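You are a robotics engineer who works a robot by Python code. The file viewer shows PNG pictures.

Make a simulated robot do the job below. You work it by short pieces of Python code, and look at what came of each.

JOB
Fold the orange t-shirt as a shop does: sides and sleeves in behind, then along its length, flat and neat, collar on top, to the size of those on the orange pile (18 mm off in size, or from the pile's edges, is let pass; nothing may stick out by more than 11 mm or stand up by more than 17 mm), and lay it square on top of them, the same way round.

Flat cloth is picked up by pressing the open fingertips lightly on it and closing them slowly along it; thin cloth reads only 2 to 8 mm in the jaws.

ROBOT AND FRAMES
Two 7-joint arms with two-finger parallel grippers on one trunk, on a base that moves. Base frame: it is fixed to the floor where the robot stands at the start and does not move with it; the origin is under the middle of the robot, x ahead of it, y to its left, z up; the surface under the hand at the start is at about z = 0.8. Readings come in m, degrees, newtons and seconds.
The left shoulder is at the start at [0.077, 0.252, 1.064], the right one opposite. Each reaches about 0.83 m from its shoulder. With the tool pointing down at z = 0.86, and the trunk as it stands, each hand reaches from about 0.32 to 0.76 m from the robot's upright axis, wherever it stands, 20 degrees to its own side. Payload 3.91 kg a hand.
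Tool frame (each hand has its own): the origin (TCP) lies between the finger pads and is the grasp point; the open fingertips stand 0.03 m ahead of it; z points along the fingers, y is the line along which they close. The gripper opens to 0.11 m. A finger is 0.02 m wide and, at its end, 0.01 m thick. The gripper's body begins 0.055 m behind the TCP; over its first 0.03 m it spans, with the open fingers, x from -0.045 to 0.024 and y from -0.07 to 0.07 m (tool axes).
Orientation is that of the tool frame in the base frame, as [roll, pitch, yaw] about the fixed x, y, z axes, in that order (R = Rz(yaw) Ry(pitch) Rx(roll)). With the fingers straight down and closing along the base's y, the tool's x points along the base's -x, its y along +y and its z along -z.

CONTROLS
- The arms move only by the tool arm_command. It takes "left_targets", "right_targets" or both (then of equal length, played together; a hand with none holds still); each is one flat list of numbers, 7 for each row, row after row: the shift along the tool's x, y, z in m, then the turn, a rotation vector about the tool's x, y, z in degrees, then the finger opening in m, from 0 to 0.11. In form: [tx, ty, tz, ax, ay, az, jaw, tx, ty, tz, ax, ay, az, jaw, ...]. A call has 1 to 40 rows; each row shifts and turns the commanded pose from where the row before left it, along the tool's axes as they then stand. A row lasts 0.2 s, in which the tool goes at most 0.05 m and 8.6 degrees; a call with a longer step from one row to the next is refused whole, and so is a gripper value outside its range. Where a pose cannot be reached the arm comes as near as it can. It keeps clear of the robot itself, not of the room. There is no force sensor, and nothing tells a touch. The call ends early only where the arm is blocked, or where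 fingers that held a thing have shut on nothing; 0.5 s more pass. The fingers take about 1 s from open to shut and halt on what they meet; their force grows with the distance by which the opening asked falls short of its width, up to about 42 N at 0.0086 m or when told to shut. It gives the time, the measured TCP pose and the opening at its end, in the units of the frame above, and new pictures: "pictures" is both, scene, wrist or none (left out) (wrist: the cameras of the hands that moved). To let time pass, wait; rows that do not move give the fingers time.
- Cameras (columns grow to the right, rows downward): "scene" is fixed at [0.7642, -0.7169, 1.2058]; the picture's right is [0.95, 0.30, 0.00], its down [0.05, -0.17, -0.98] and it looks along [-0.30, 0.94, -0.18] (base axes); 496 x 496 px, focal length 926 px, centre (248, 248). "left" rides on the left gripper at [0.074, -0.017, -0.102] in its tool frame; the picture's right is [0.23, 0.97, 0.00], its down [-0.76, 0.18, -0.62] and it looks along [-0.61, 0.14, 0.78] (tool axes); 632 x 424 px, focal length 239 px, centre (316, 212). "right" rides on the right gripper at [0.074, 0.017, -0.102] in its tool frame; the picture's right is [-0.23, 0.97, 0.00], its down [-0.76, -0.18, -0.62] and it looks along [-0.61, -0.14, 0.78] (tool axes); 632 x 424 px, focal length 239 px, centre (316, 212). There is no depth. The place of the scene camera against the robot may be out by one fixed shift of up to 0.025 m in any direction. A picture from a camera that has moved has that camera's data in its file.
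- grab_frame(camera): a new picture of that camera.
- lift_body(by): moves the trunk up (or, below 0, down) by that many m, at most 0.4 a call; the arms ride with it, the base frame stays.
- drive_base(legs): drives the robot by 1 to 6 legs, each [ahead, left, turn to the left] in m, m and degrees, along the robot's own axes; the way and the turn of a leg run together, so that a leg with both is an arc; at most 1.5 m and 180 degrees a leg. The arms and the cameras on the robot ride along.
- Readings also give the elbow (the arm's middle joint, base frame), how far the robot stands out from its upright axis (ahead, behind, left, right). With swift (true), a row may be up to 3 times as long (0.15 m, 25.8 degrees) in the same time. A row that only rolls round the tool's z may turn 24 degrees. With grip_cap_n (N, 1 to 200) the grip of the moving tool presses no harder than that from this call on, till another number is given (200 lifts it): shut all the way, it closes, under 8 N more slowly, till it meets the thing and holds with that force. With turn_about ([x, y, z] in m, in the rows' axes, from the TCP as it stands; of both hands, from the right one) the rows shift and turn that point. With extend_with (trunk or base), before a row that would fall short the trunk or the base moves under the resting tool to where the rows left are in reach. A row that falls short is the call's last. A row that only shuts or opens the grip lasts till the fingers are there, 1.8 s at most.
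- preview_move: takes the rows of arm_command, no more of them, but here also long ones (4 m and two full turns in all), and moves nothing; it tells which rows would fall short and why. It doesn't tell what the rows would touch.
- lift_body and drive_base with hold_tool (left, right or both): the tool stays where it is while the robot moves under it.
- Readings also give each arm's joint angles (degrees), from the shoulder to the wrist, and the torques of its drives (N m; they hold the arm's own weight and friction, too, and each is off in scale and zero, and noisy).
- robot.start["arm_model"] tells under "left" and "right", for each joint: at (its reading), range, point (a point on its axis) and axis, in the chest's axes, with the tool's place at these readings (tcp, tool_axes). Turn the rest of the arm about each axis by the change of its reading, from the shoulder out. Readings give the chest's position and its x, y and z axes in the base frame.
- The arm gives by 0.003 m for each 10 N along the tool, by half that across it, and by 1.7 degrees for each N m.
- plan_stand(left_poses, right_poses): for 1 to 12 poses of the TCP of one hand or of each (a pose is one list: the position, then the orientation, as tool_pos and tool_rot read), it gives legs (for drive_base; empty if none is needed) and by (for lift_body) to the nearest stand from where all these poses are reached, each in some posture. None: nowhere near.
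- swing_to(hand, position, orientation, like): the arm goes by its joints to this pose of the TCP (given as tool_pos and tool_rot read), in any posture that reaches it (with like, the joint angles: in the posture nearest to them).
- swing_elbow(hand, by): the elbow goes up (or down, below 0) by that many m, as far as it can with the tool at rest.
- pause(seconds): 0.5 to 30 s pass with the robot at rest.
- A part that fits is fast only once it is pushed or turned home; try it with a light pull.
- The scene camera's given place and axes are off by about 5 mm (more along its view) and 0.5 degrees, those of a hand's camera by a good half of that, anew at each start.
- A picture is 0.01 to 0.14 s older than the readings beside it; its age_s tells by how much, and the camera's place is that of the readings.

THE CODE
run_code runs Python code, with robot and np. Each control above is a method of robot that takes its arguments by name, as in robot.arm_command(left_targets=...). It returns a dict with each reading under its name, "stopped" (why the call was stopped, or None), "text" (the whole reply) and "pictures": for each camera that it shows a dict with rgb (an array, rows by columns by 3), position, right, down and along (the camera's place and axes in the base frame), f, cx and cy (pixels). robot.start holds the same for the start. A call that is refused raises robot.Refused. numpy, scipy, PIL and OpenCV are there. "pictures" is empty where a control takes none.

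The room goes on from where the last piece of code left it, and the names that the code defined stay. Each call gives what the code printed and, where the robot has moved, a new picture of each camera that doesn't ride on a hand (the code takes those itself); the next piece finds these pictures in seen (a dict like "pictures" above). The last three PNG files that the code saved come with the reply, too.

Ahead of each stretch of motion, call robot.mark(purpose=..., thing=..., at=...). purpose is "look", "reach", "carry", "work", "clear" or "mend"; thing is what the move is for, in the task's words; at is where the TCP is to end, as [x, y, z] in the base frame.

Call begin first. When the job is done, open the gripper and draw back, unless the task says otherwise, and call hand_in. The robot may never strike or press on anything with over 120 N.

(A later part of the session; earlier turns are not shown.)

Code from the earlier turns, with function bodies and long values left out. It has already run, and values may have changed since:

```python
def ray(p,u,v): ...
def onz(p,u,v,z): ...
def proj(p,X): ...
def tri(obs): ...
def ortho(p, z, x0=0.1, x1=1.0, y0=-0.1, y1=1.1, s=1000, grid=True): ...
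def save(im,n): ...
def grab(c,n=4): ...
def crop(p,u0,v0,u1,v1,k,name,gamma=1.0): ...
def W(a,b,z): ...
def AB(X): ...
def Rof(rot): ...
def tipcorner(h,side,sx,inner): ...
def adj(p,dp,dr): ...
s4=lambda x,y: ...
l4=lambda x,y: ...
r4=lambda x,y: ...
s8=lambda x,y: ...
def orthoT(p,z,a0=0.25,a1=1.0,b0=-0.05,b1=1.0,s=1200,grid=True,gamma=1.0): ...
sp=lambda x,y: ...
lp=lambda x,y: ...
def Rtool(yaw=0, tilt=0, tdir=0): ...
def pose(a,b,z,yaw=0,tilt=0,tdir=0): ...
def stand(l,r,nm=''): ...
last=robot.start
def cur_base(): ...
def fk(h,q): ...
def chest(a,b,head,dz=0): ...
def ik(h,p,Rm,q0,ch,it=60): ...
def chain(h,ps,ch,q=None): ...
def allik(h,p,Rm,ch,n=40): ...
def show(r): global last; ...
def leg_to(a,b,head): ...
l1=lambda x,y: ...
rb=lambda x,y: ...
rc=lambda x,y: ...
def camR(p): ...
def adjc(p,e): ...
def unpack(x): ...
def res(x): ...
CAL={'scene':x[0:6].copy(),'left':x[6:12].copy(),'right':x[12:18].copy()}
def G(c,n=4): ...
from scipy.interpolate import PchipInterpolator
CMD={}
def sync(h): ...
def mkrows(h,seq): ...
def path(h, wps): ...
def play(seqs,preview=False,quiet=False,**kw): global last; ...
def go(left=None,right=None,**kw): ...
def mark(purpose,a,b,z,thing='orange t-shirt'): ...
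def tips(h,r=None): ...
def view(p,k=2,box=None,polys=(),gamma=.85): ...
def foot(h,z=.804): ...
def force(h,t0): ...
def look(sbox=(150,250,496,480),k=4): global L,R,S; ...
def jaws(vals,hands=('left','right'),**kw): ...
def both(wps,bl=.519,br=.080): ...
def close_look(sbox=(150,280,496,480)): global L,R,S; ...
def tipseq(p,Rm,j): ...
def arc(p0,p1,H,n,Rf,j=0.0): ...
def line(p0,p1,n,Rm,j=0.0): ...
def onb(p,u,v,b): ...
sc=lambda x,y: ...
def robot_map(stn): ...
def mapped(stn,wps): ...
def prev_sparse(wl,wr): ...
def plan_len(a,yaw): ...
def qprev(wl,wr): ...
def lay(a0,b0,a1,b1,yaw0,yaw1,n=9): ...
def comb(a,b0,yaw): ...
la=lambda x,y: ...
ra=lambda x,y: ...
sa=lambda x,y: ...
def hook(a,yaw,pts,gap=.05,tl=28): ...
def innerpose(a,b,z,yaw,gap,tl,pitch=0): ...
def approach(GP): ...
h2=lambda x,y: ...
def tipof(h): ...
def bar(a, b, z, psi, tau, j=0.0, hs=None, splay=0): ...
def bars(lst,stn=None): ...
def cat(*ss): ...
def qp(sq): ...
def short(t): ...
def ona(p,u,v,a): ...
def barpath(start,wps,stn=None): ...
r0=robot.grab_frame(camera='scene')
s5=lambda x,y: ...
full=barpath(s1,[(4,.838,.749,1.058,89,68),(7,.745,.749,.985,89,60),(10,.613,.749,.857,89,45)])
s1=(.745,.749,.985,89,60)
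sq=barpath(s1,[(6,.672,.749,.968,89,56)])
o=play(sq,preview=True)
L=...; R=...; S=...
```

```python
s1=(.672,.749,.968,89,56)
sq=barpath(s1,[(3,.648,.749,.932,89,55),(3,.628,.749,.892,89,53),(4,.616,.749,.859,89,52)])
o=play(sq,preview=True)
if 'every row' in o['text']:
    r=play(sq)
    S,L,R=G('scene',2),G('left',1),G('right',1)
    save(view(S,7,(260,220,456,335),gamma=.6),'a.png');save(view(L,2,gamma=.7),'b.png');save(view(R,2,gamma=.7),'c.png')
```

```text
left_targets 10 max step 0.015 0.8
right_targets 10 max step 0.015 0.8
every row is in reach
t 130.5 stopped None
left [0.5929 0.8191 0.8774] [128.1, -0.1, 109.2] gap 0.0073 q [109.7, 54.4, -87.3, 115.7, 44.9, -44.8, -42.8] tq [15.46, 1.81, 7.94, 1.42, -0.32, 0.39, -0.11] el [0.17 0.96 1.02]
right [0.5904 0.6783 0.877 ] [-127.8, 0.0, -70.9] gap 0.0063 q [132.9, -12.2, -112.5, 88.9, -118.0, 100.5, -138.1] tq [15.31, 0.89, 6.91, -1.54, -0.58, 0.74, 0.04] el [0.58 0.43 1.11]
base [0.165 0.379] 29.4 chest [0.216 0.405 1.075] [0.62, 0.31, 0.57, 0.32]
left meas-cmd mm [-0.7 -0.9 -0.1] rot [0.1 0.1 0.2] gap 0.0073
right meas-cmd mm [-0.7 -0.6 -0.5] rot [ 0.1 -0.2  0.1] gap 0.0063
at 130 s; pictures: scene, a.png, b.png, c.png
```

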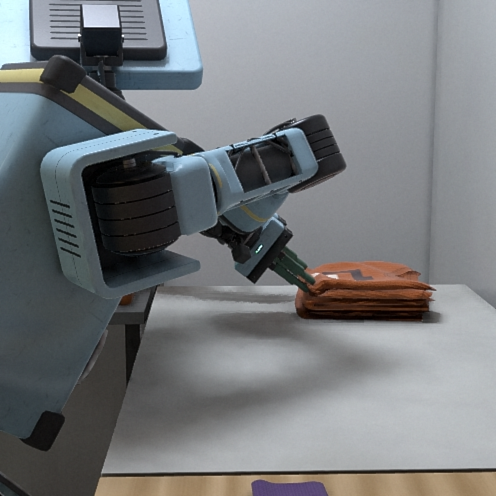

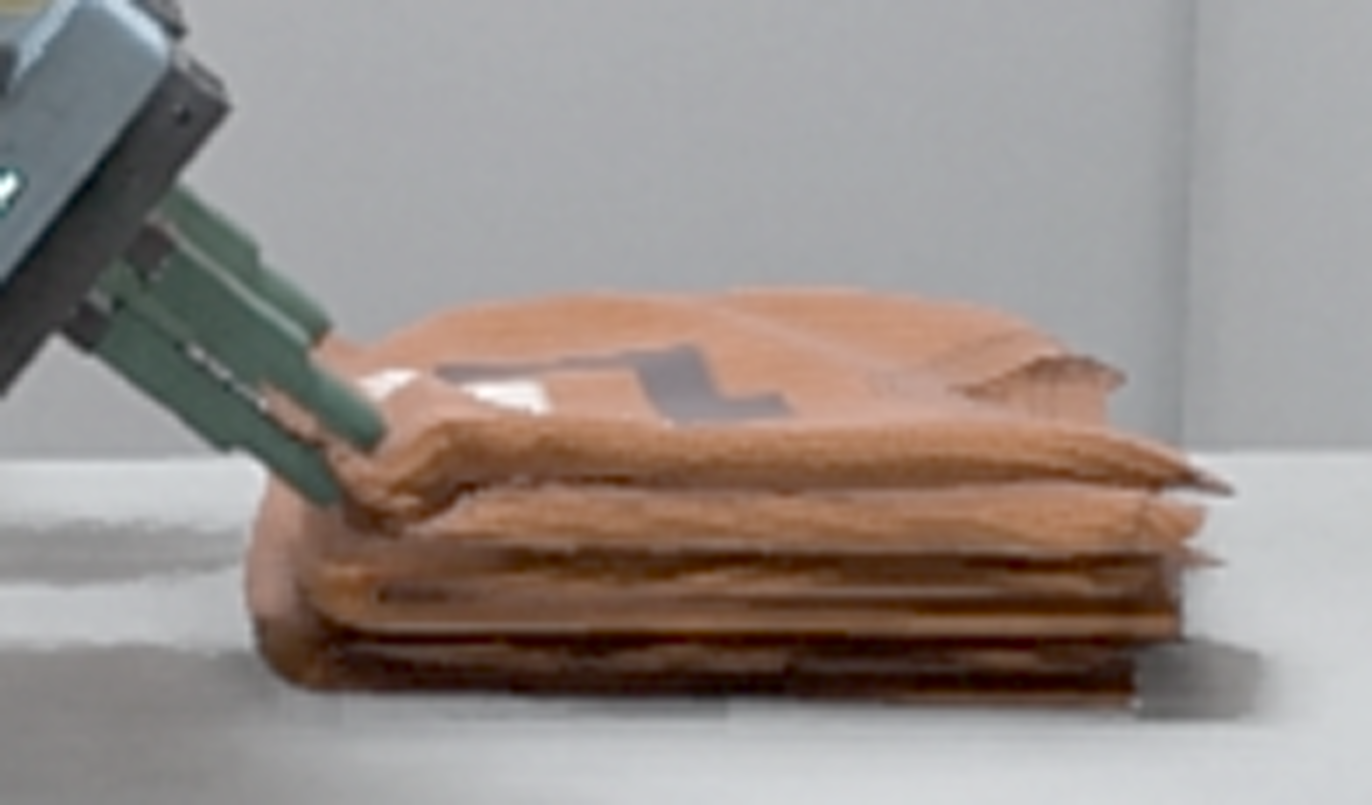

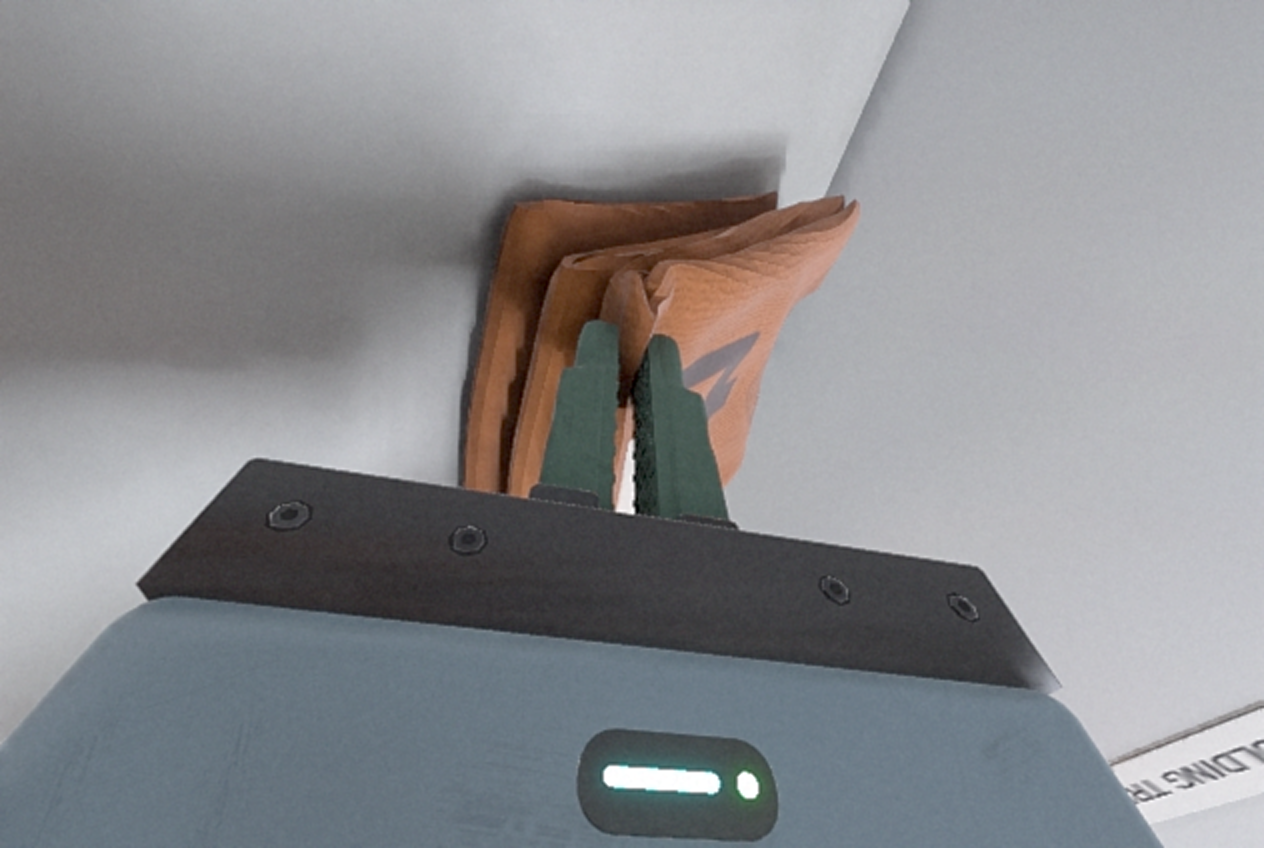

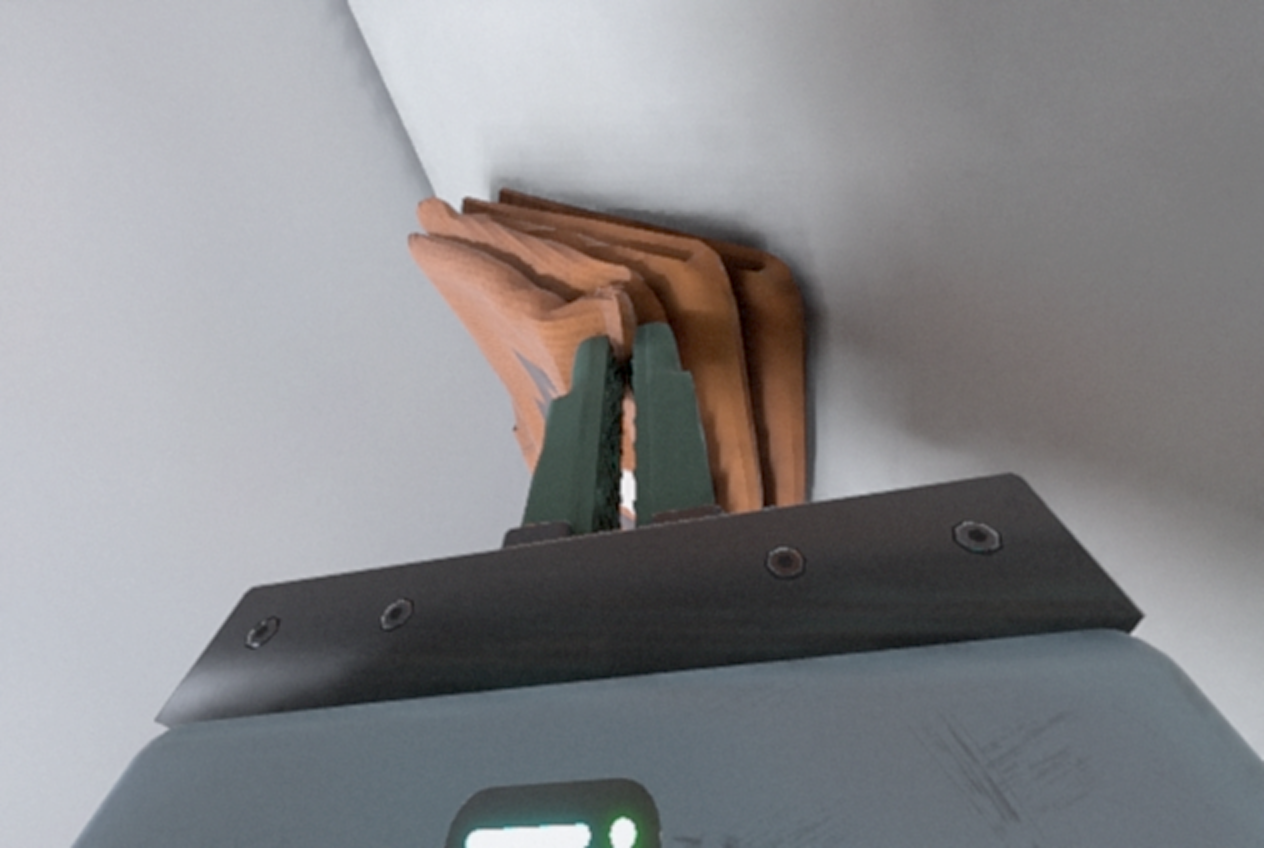

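```python
S=G('scene',4); L=G('left',3); Rr=G('right',3)
save(view(S,7,(260,200,456,335),gamma=.6),'s.png')
save(view(L,2,None,gamma=.7),'l.png'); save(view(Rr,2,None,gamma=.7),'r.png')
show(last)
```

```text
t 130.5 stopped None
left [0.5929 0.8191 0.8774] [128.1, -0.1, 109.2] gap 0.0073 q [109.7, 54.4, -87.3, 115.7, 44.9, -44.8, -42.8] tq [15.46, 1.81, 7.94, 1.42, -0.32, 0.39, -0.11] el [0.17 0.96 1.02]
right [0.5904 0.6783 0.877 ] [-127.8, 0.0, -70.9] gap 0.0063 q [132.9, -12.2, -112.5, 88.9, -118.0, 100.5, -138.1] tq [15.31, 0.89, 6.91, -1.54, -0.58, 0.74, 0.04] el [0.58 0.43 1.11]
base [0.165 0.379] 29.4 chest [0.216 0.405 1.075] [0.62, 0.31, 0.57, 0.32]
at 130 s; pictures: s.png, l.png, r.png
```

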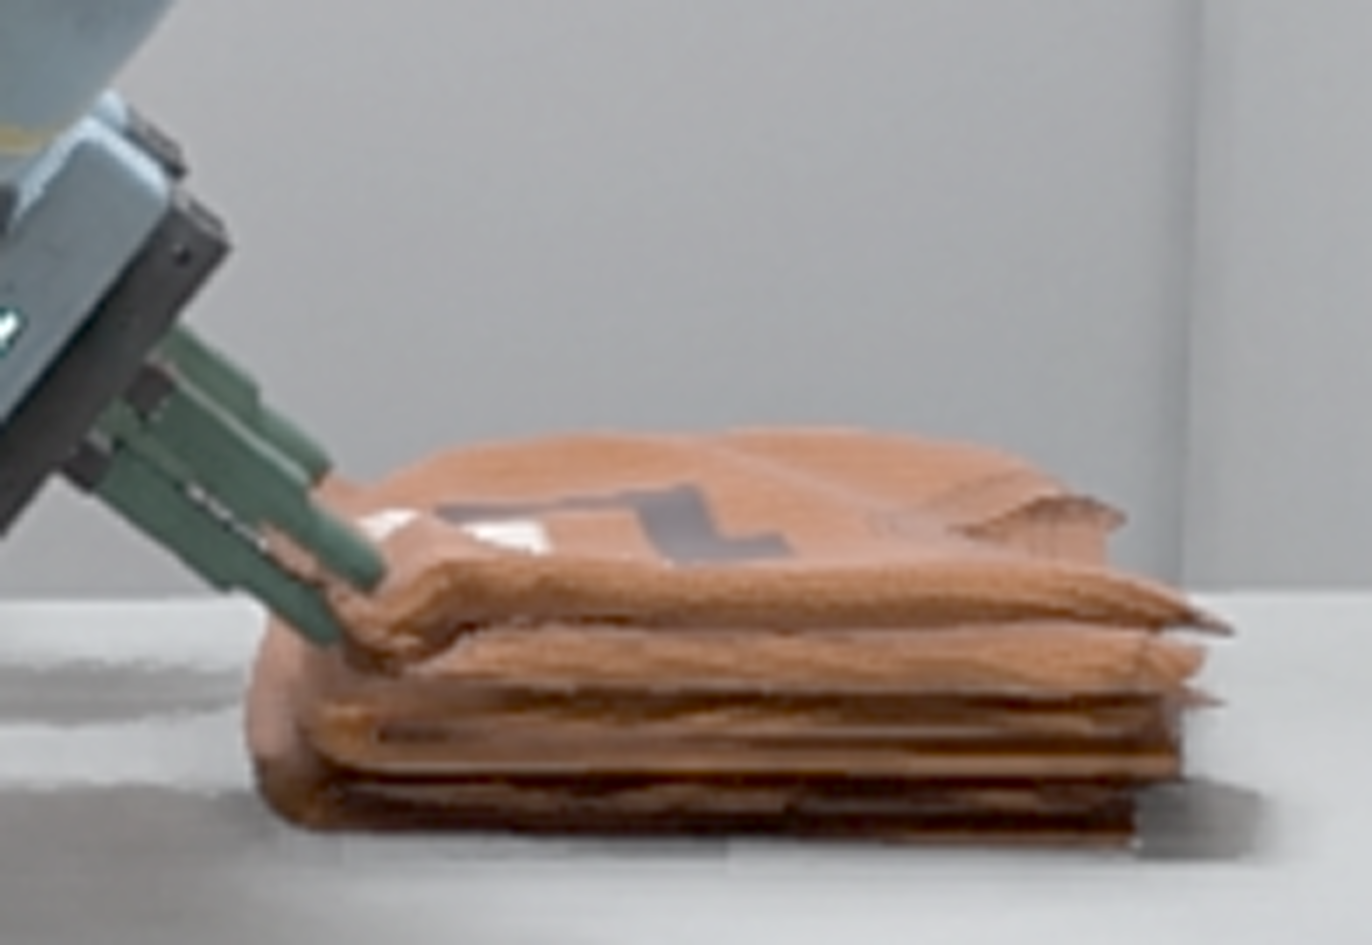

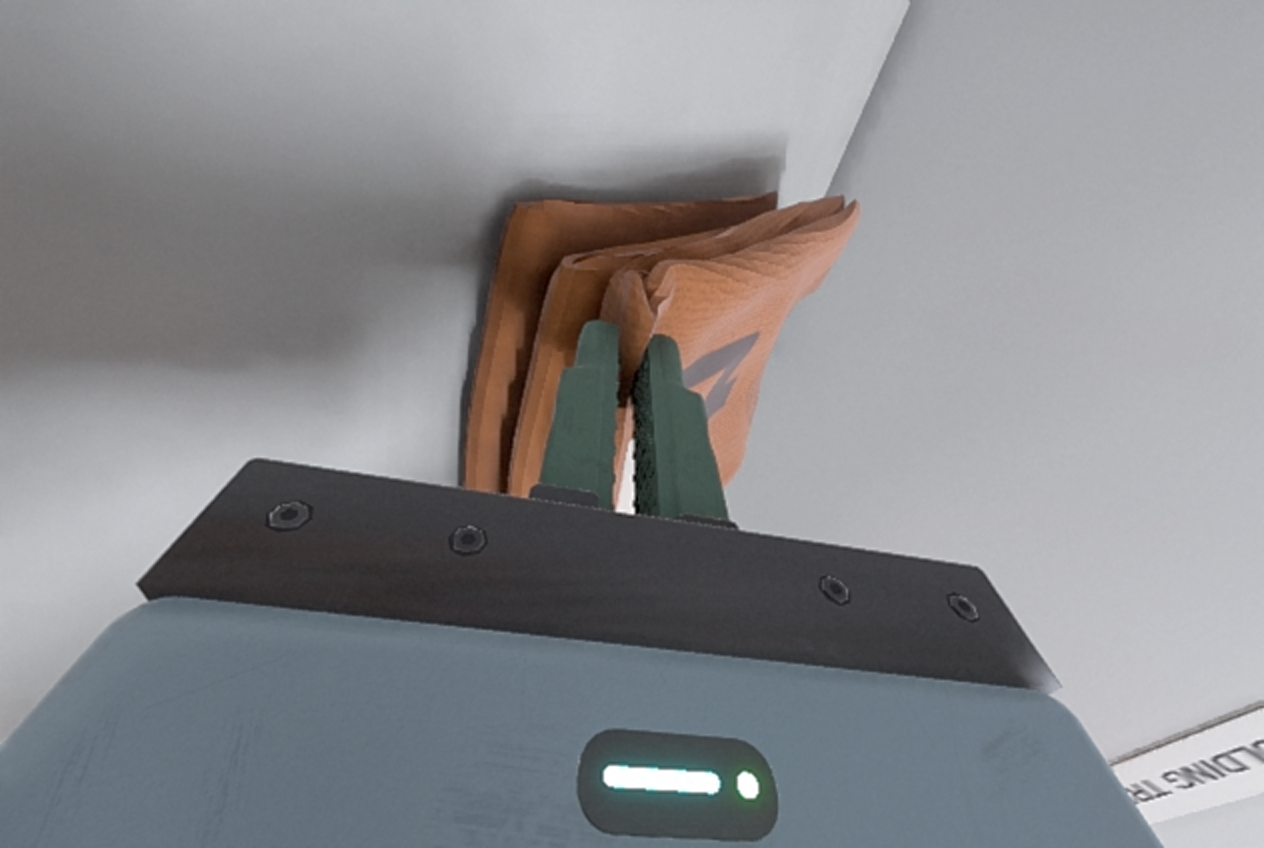

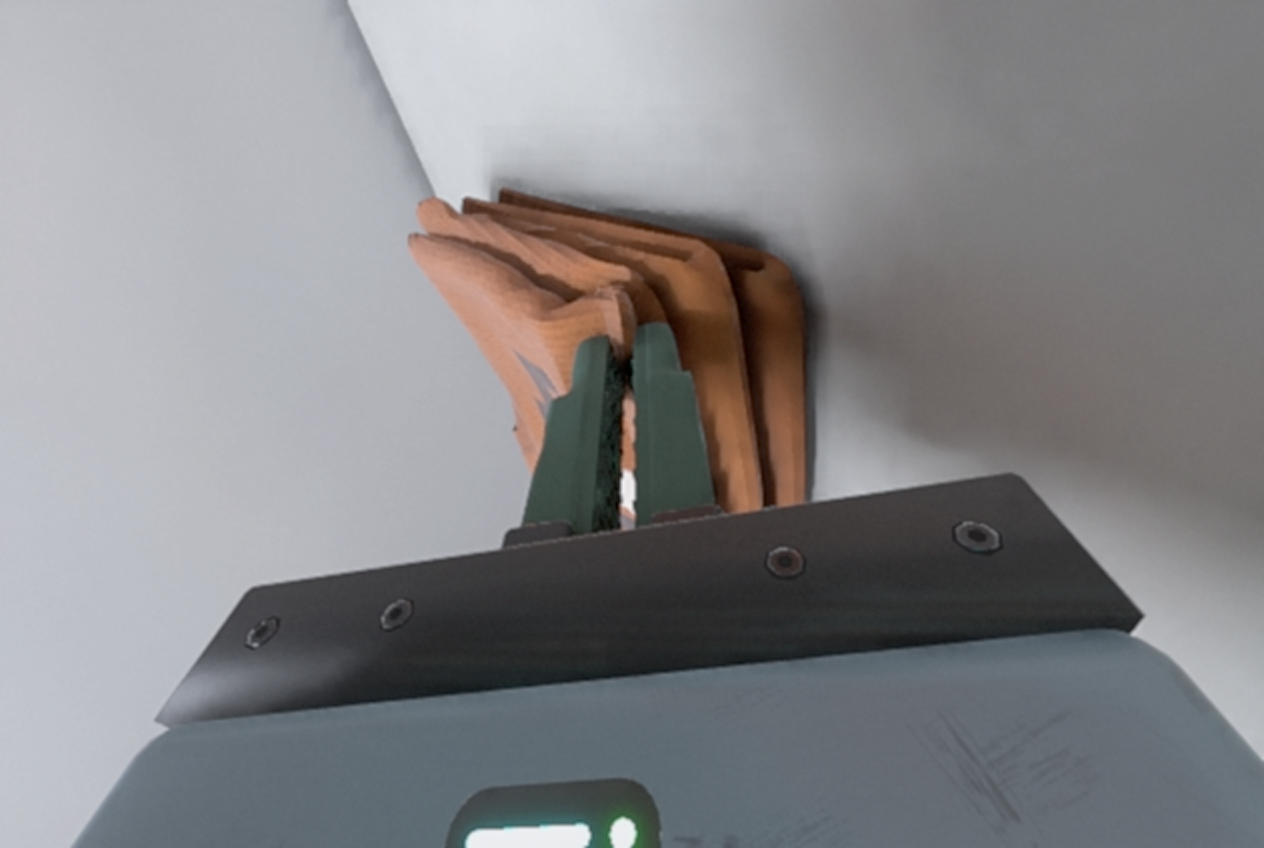

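```python
save(view(L,7,(220,70,450,260),gamma=.7),'l.png'); save(view(Rr,7,(190,70,420,260),gamma=.7),'r.png')
print(AB(L['position']),AB(Rr['position']),AB(S['position']))
```

```text
[0.50312452 0.89500437 0.92798826] [0.50016532 0.60723128 0.9254977 ] [ 0.45539955 -0.94186804  1.20826568]
at 130 s; pictures: l.png, r.png
```

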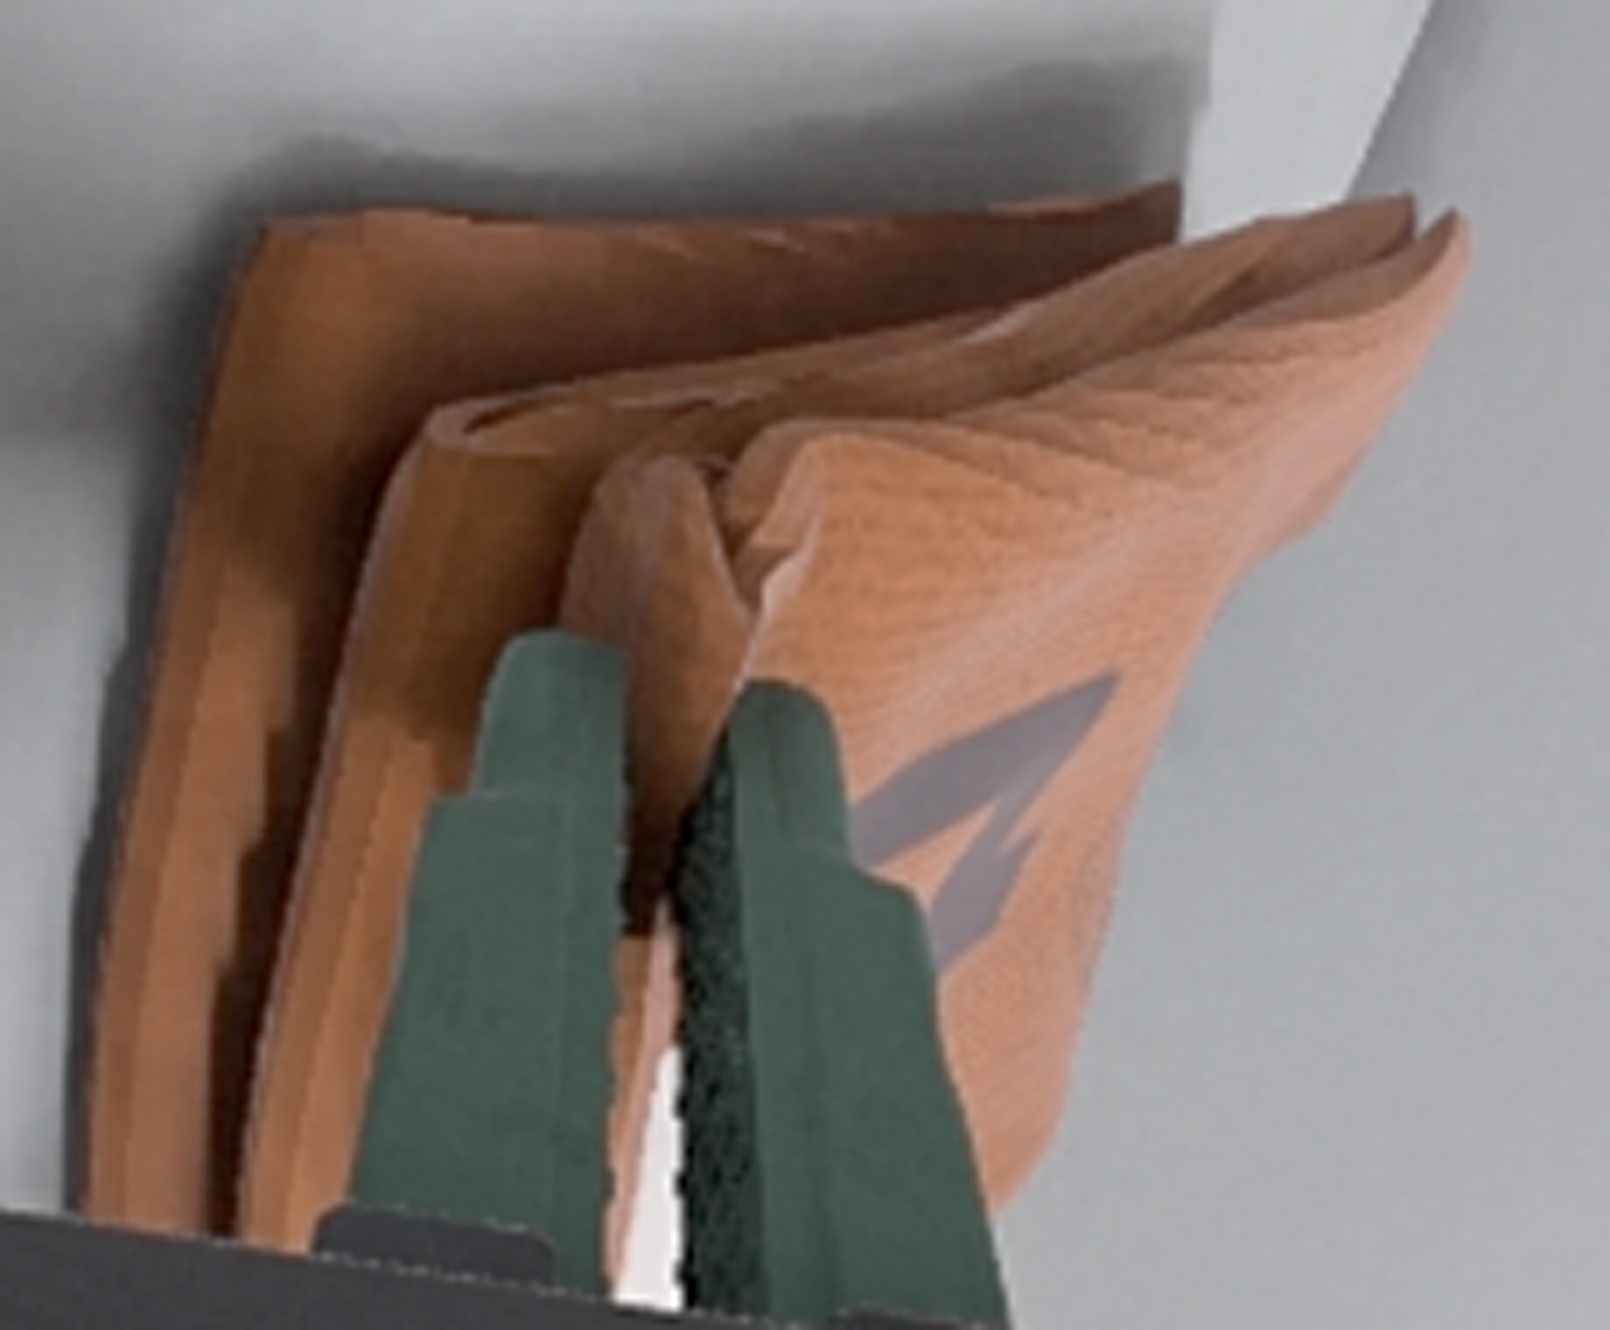

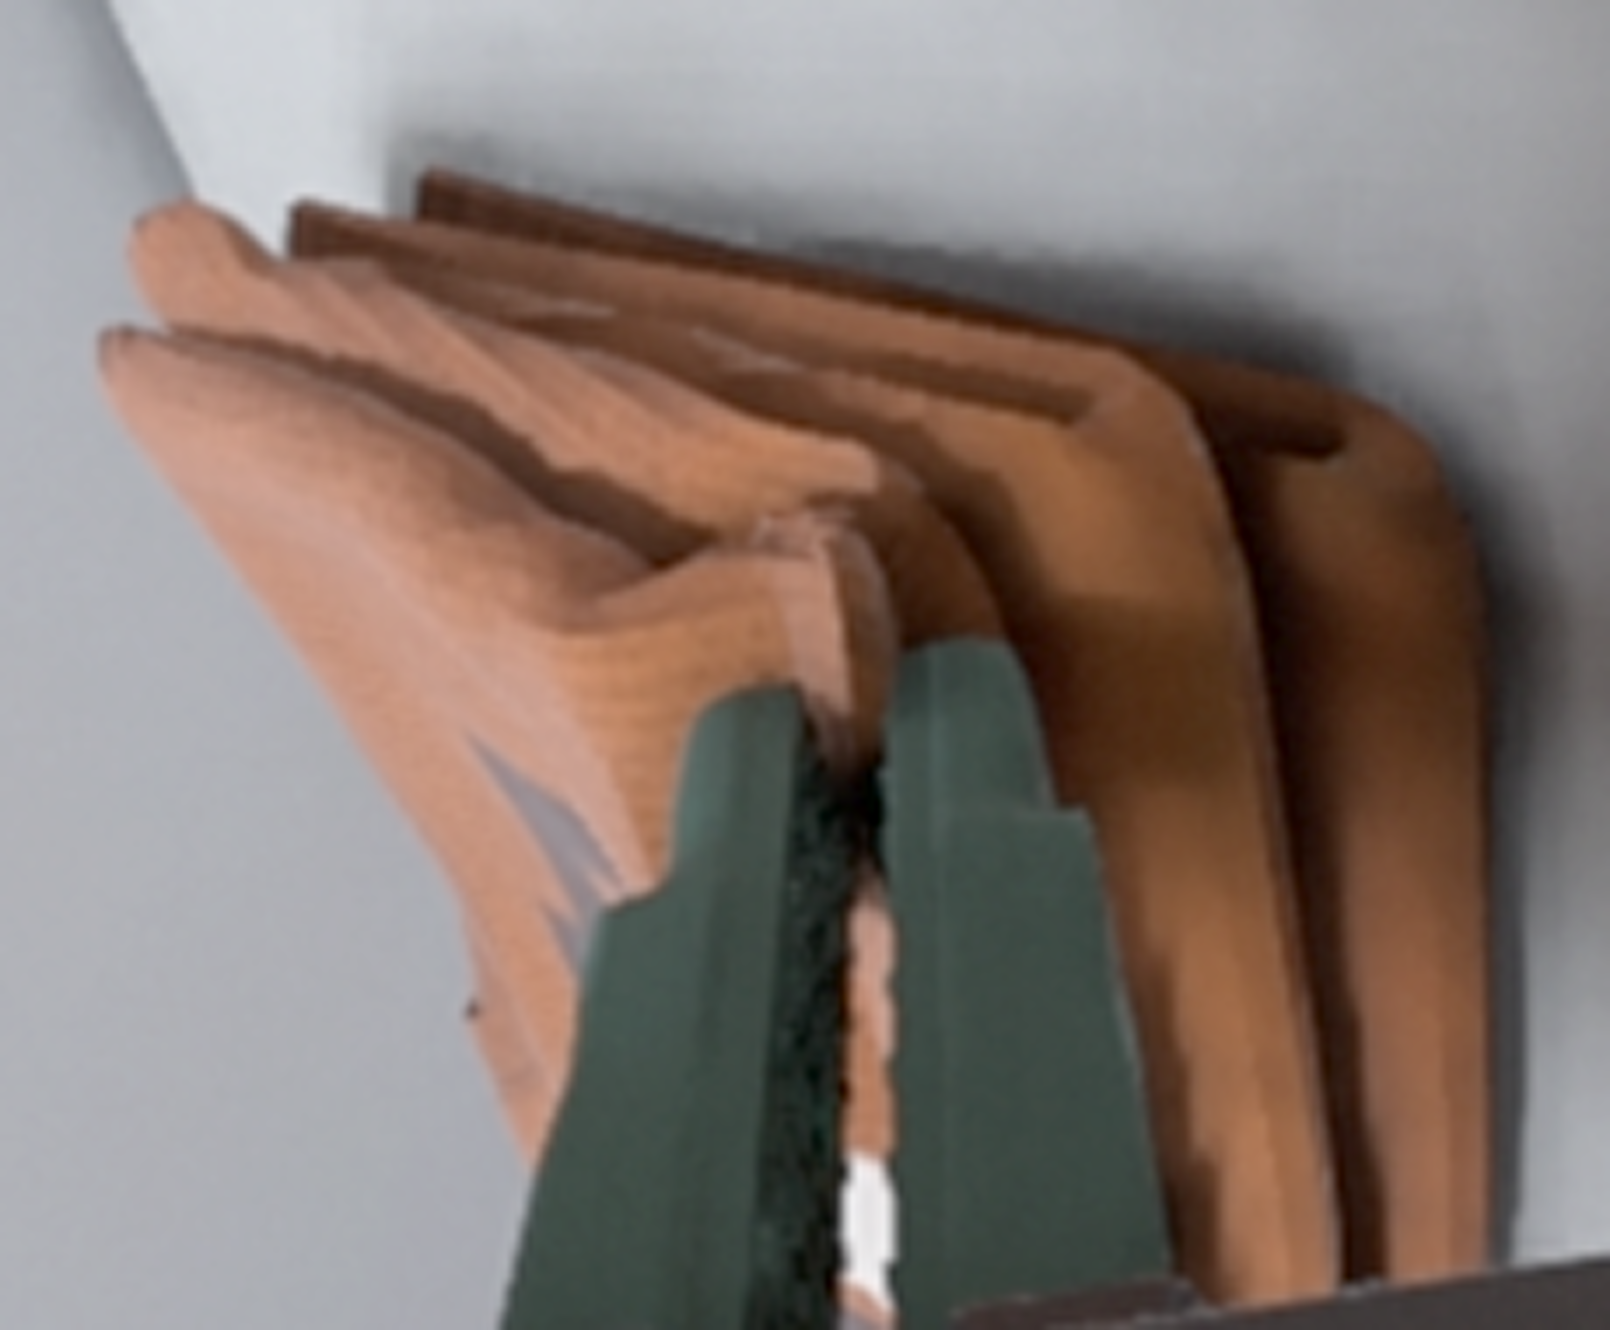

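```python
def Lp(x,y): return (220+x/7,70+y/7)
def Rp(x,y): return (190+x/7,70+y/7)
def Sp(x,y): return (260+x/7,200+y/7)
for n,px in (('pile bottom far',(1178,183)),('hem far',(1408,195)),('shoulder',(1458,210))):
    print('L',n,ona(L,*Lp(*px),0.82).round(3),ona(L,*Lp(*px),0.83).round(3))
for n,px in (('pile bottom near',(268,222)),('pile top near',(435,410)),('shirt low',(620,470)),('shirt low2',(690,458)),('shirt top',(800,425))):
    print('L',n,ona(L,*Lp(*px),0.605).round(3),ona(L,*Lp(*px),0.62).round(3))
for n,px in (('pile bottom far',(430,170)),('pile top far',(300,202)),('hem far',(185,202)),('shoulder',(112,332))):
    print('R',n,ona(Rr,*Rp(*px),0.82).round(3),ona(Rr,*Rp(*px),0.83).round(3))
for n,px in (('pile bottom near',(1385,410)),('pile top near',(1125,350)),('shirt low',(865,450)),('shirt top',(830,515))):
    print('R',n,ona(Rr,*Rp(*px),0.605).round(3),ona(Rr,*Rp(*px),0.62).round(3))
for n,px,b in (('hem',(1205,660),.66),('collar',(1232,630),.70),('pile collar',(1222,702),.696),('pile top corner',(1180,760),.65),('pile bot corner',(1138,835),.66),('top R',(800,565),.665),('top L',(800,428),.82),('pile near',(310,720),.65)):
    print('S',n,onb(S,*Sp(*px),b).round(3))
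```

```text
L pile bottom far [0.82  0.842 0.813] [0.83 0.84 0.81]
L hem far [0.82  0.853 0.851] [0.83  0.851 0.849]
L shoulder [0.82  0.853 0.86 ] [0.83  0.852 0.858]
L pile bottom near [0.605 0.851 0.818] [0.62  0.844 0.802]
L pile top near [0.605 0.843 0.839] [0.62  0.836 0.826]
L shirt low [0.605 0.846 0.858] [0.62  0.839 0.847]
L shirt low2 [0.605 0.85  0.864] [0.62  0.843 0.854]
L shirt top [0.605 0.856 0.872] [0.62  0.85  0.863]
R pile bottom far [0.82  0.652 0.801] [0.83  0.653 0.797]
R pile top far [0.82  0.649 0.826] [0.83  0.651 0.823]
R hem far [0.82  0.643 0.844] [0.83  0.644 0.842]
R shoulder [0.82  0.657 0.865] [0.83  0.658 0.863]
R pile bottom near [0.605 0.67  0.804] [0.62  0.678 0.786]
R pile top near [0.605 0.652 0.834] [0.62  0.659 0.821]
R shirt low [0.605 0.65  0.86 ] [0.62  0.656 0.851]
R shirt top [0.605 0.653 0.865] [0.62  0.659 0.856]
S hem [0.832 0.66  0.85 ]
S collar [0.848 0.7   0.849]
S pile collar [0.845 0.696 0.83 ]
S pile top corner [0.824 0.65  0.826]
S pile bot corner [0.816 0.66  0.804]
S top R [0.728 0.665 0.874]
S top L [0.754 0.82  0.881]
S pile near [0.603 0.65  0.838]
at 130 s; pictures: none, as the robot has not moved
```

```python
def barseq(start,wps):
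    T=np.r_[0,np.cumsum([w[0] for w in wps])];f=PchipInterpolator(T,np.array([start]+[w[1:] for w in wps]))
    out={'left':[],'right':[]}
    for t in range(1,T[-1]+1):
        v=f(t);o=bar(*v[:5],j=float(v[5]))
        for h in out: out[h].append(o[h])
    return out
st=(0.616,0.749,0.859,89,52,0.0)
print({h:(AB(bar(*st[:5])[h][0]-CMD[h][0])*1000).round(1) for h in CMD})
sq1=barseq(st,[(2,0.613,0.749,0.860,89,52,0.0)])
sq2=barseq((0.613,0.749,0.860,89,52,0.02),[(4,0.585,0.749,0.871,89,52,0.022),(5,0.565,0.749,0.93,89,45,0.022)])
sq={h:sq1[h]+[(sq1[h][-1][0],sq1[h][-1][1],0.02)]*2+sq2[h] for h in sq1}
print(qp(sq))
```

```text
{'left': array([0., 0., 0.]), 'right': array([0., 0., 0.])}
every row is in reach
at 130 s; pictures: scene
```

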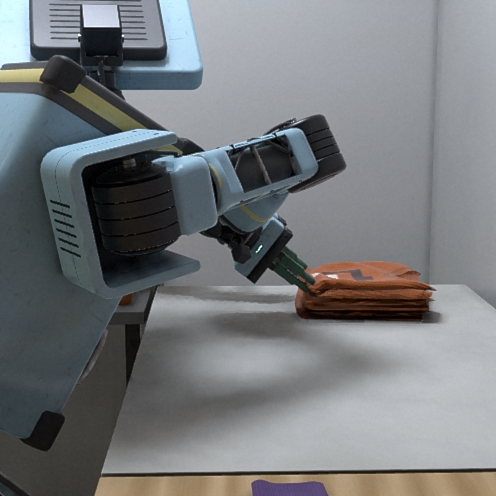

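```python
sq2=barseq((0.613,0.749,0.860,89,52,0.02),[(4,0.584,0.749,0.872,89,52,0.022),(5,0.582,0.749,0.935,89,42,0.022)])
sq={h:sq1[h]+[(sq1[h][-1][0],sq1[h][-1][1],0.02)]*2+sq2[h] for h in sq1}
print(qp(sq))
mark('clear',0.562,0.749,0.957)
r=play(sq)
S=G('scene',4); L=G('left',3); Rr=G('right',3)
save(view(S,7,(260,200,456,335),gamma=.6),'s.png')
save(view(L,2,None,gamma=.7),'l.png'); save(view(Rr,2,None,gamma=.7),'r.png')
```

```text
every row is in reach
t 138.5 stopped None
left [0.5622 0.8195 0.9568] [138.0, 0.0, 109.2] gap 0.0203 q [123.9, 56.1, -85.9, 118.4, 69.1, -59.5, -52.0] tq [15.46, -0.18, 8.14, 0.04, -0.42, 0.58, -0.05] el [0.16 0.96 1.07]
right [0.56   0.6782 0.9577] [-137.9, 0.0, -70.9] gap 0.0203 q [142.8, -9.7, -103.0, 90.6, -102.7, 99.9, -142.8] tq [15.53, 2.65, 7.56, -2.36, -0.67, 0.8, 0.07] el [0.58 0.42 1.17]
base [0.165 0.379] 29.4 chest [0.216 0.405 1.074] [0.6, 0.31, 0.58, 0.32]
left meas-cmd mm [-1.  -0.4 -0.5] rot [-0.  -0.   0.2] gap 0.0203
right meas-cmd mm [-0.7 -0.6  0.4] rot [ 0.  -0.1  0.1] gap 0.0203
at 139 s; pictures: scene, s.png, l.png, r.png
```

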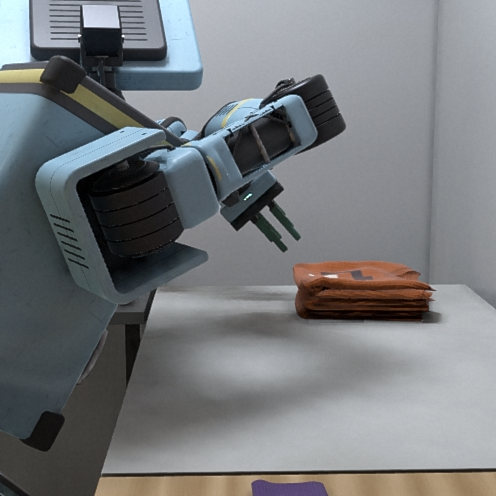

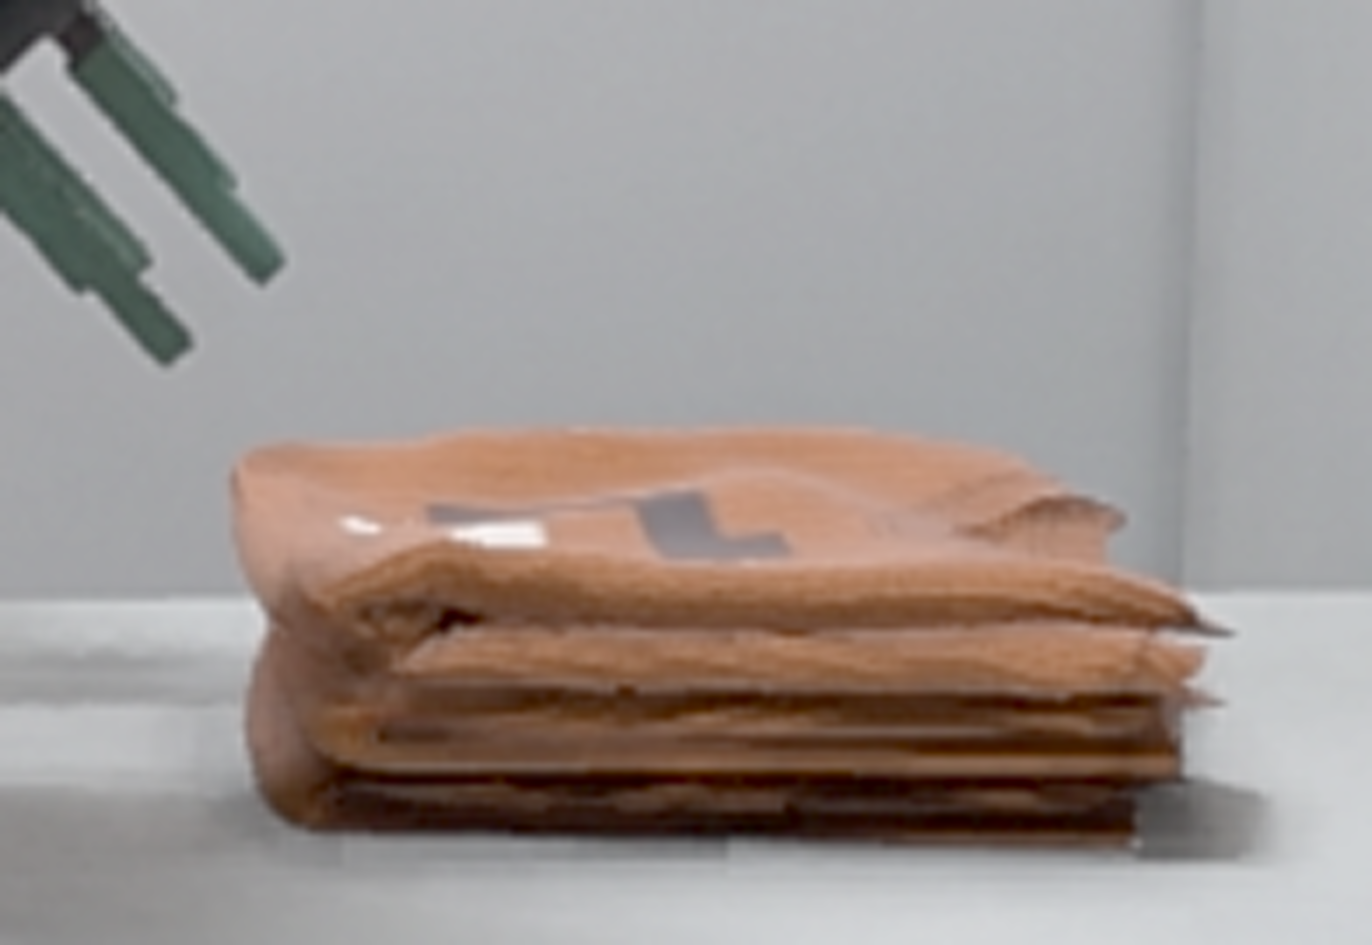

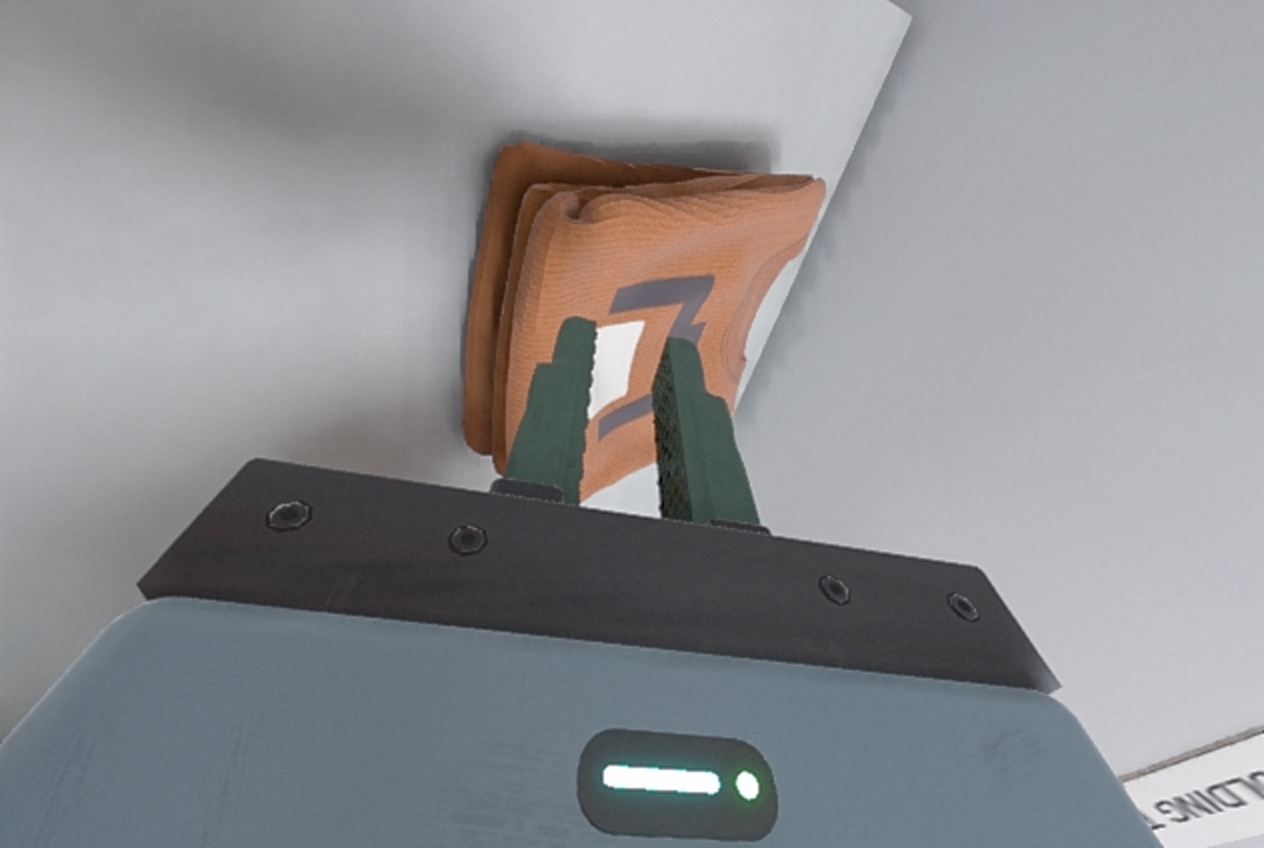

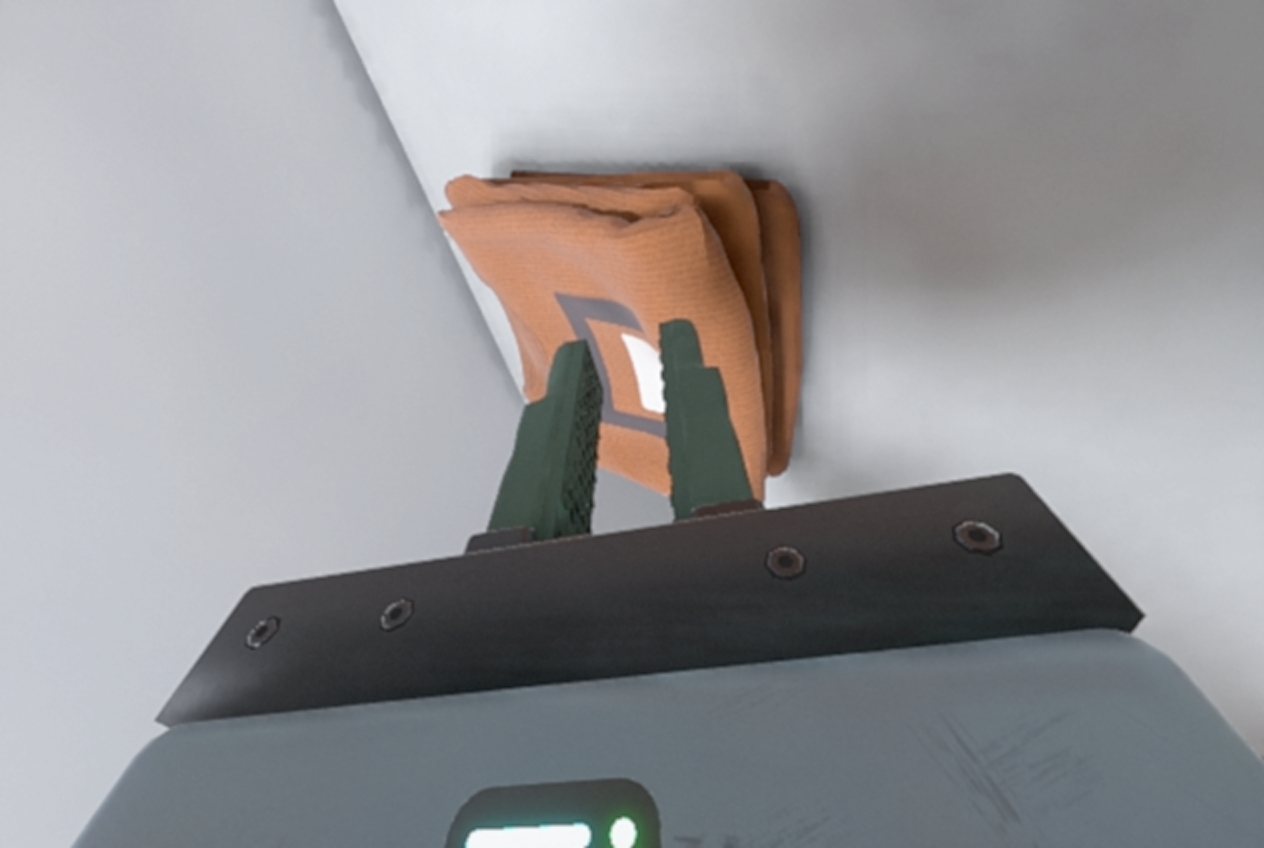

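```python
L=G('left',6); Rr=G('right',6); S=G('scene',8)
L9,R9,S9=L,Rr,S
save(view(L,7,(220,60,430,260),gamma=.7),'l.png'); save(view(Rr,7,(205,70,415,260),gamma=.7),'r.png')
ims=[orthoT(p,0.865,0.56,0.89,0.60,0.90,2400,gamma=.7) for p in (L,Rr)]
save(np.hstack(ims),'o.png')
```

```text
at 139 s; pictures: l.png, r.png, o.png
```

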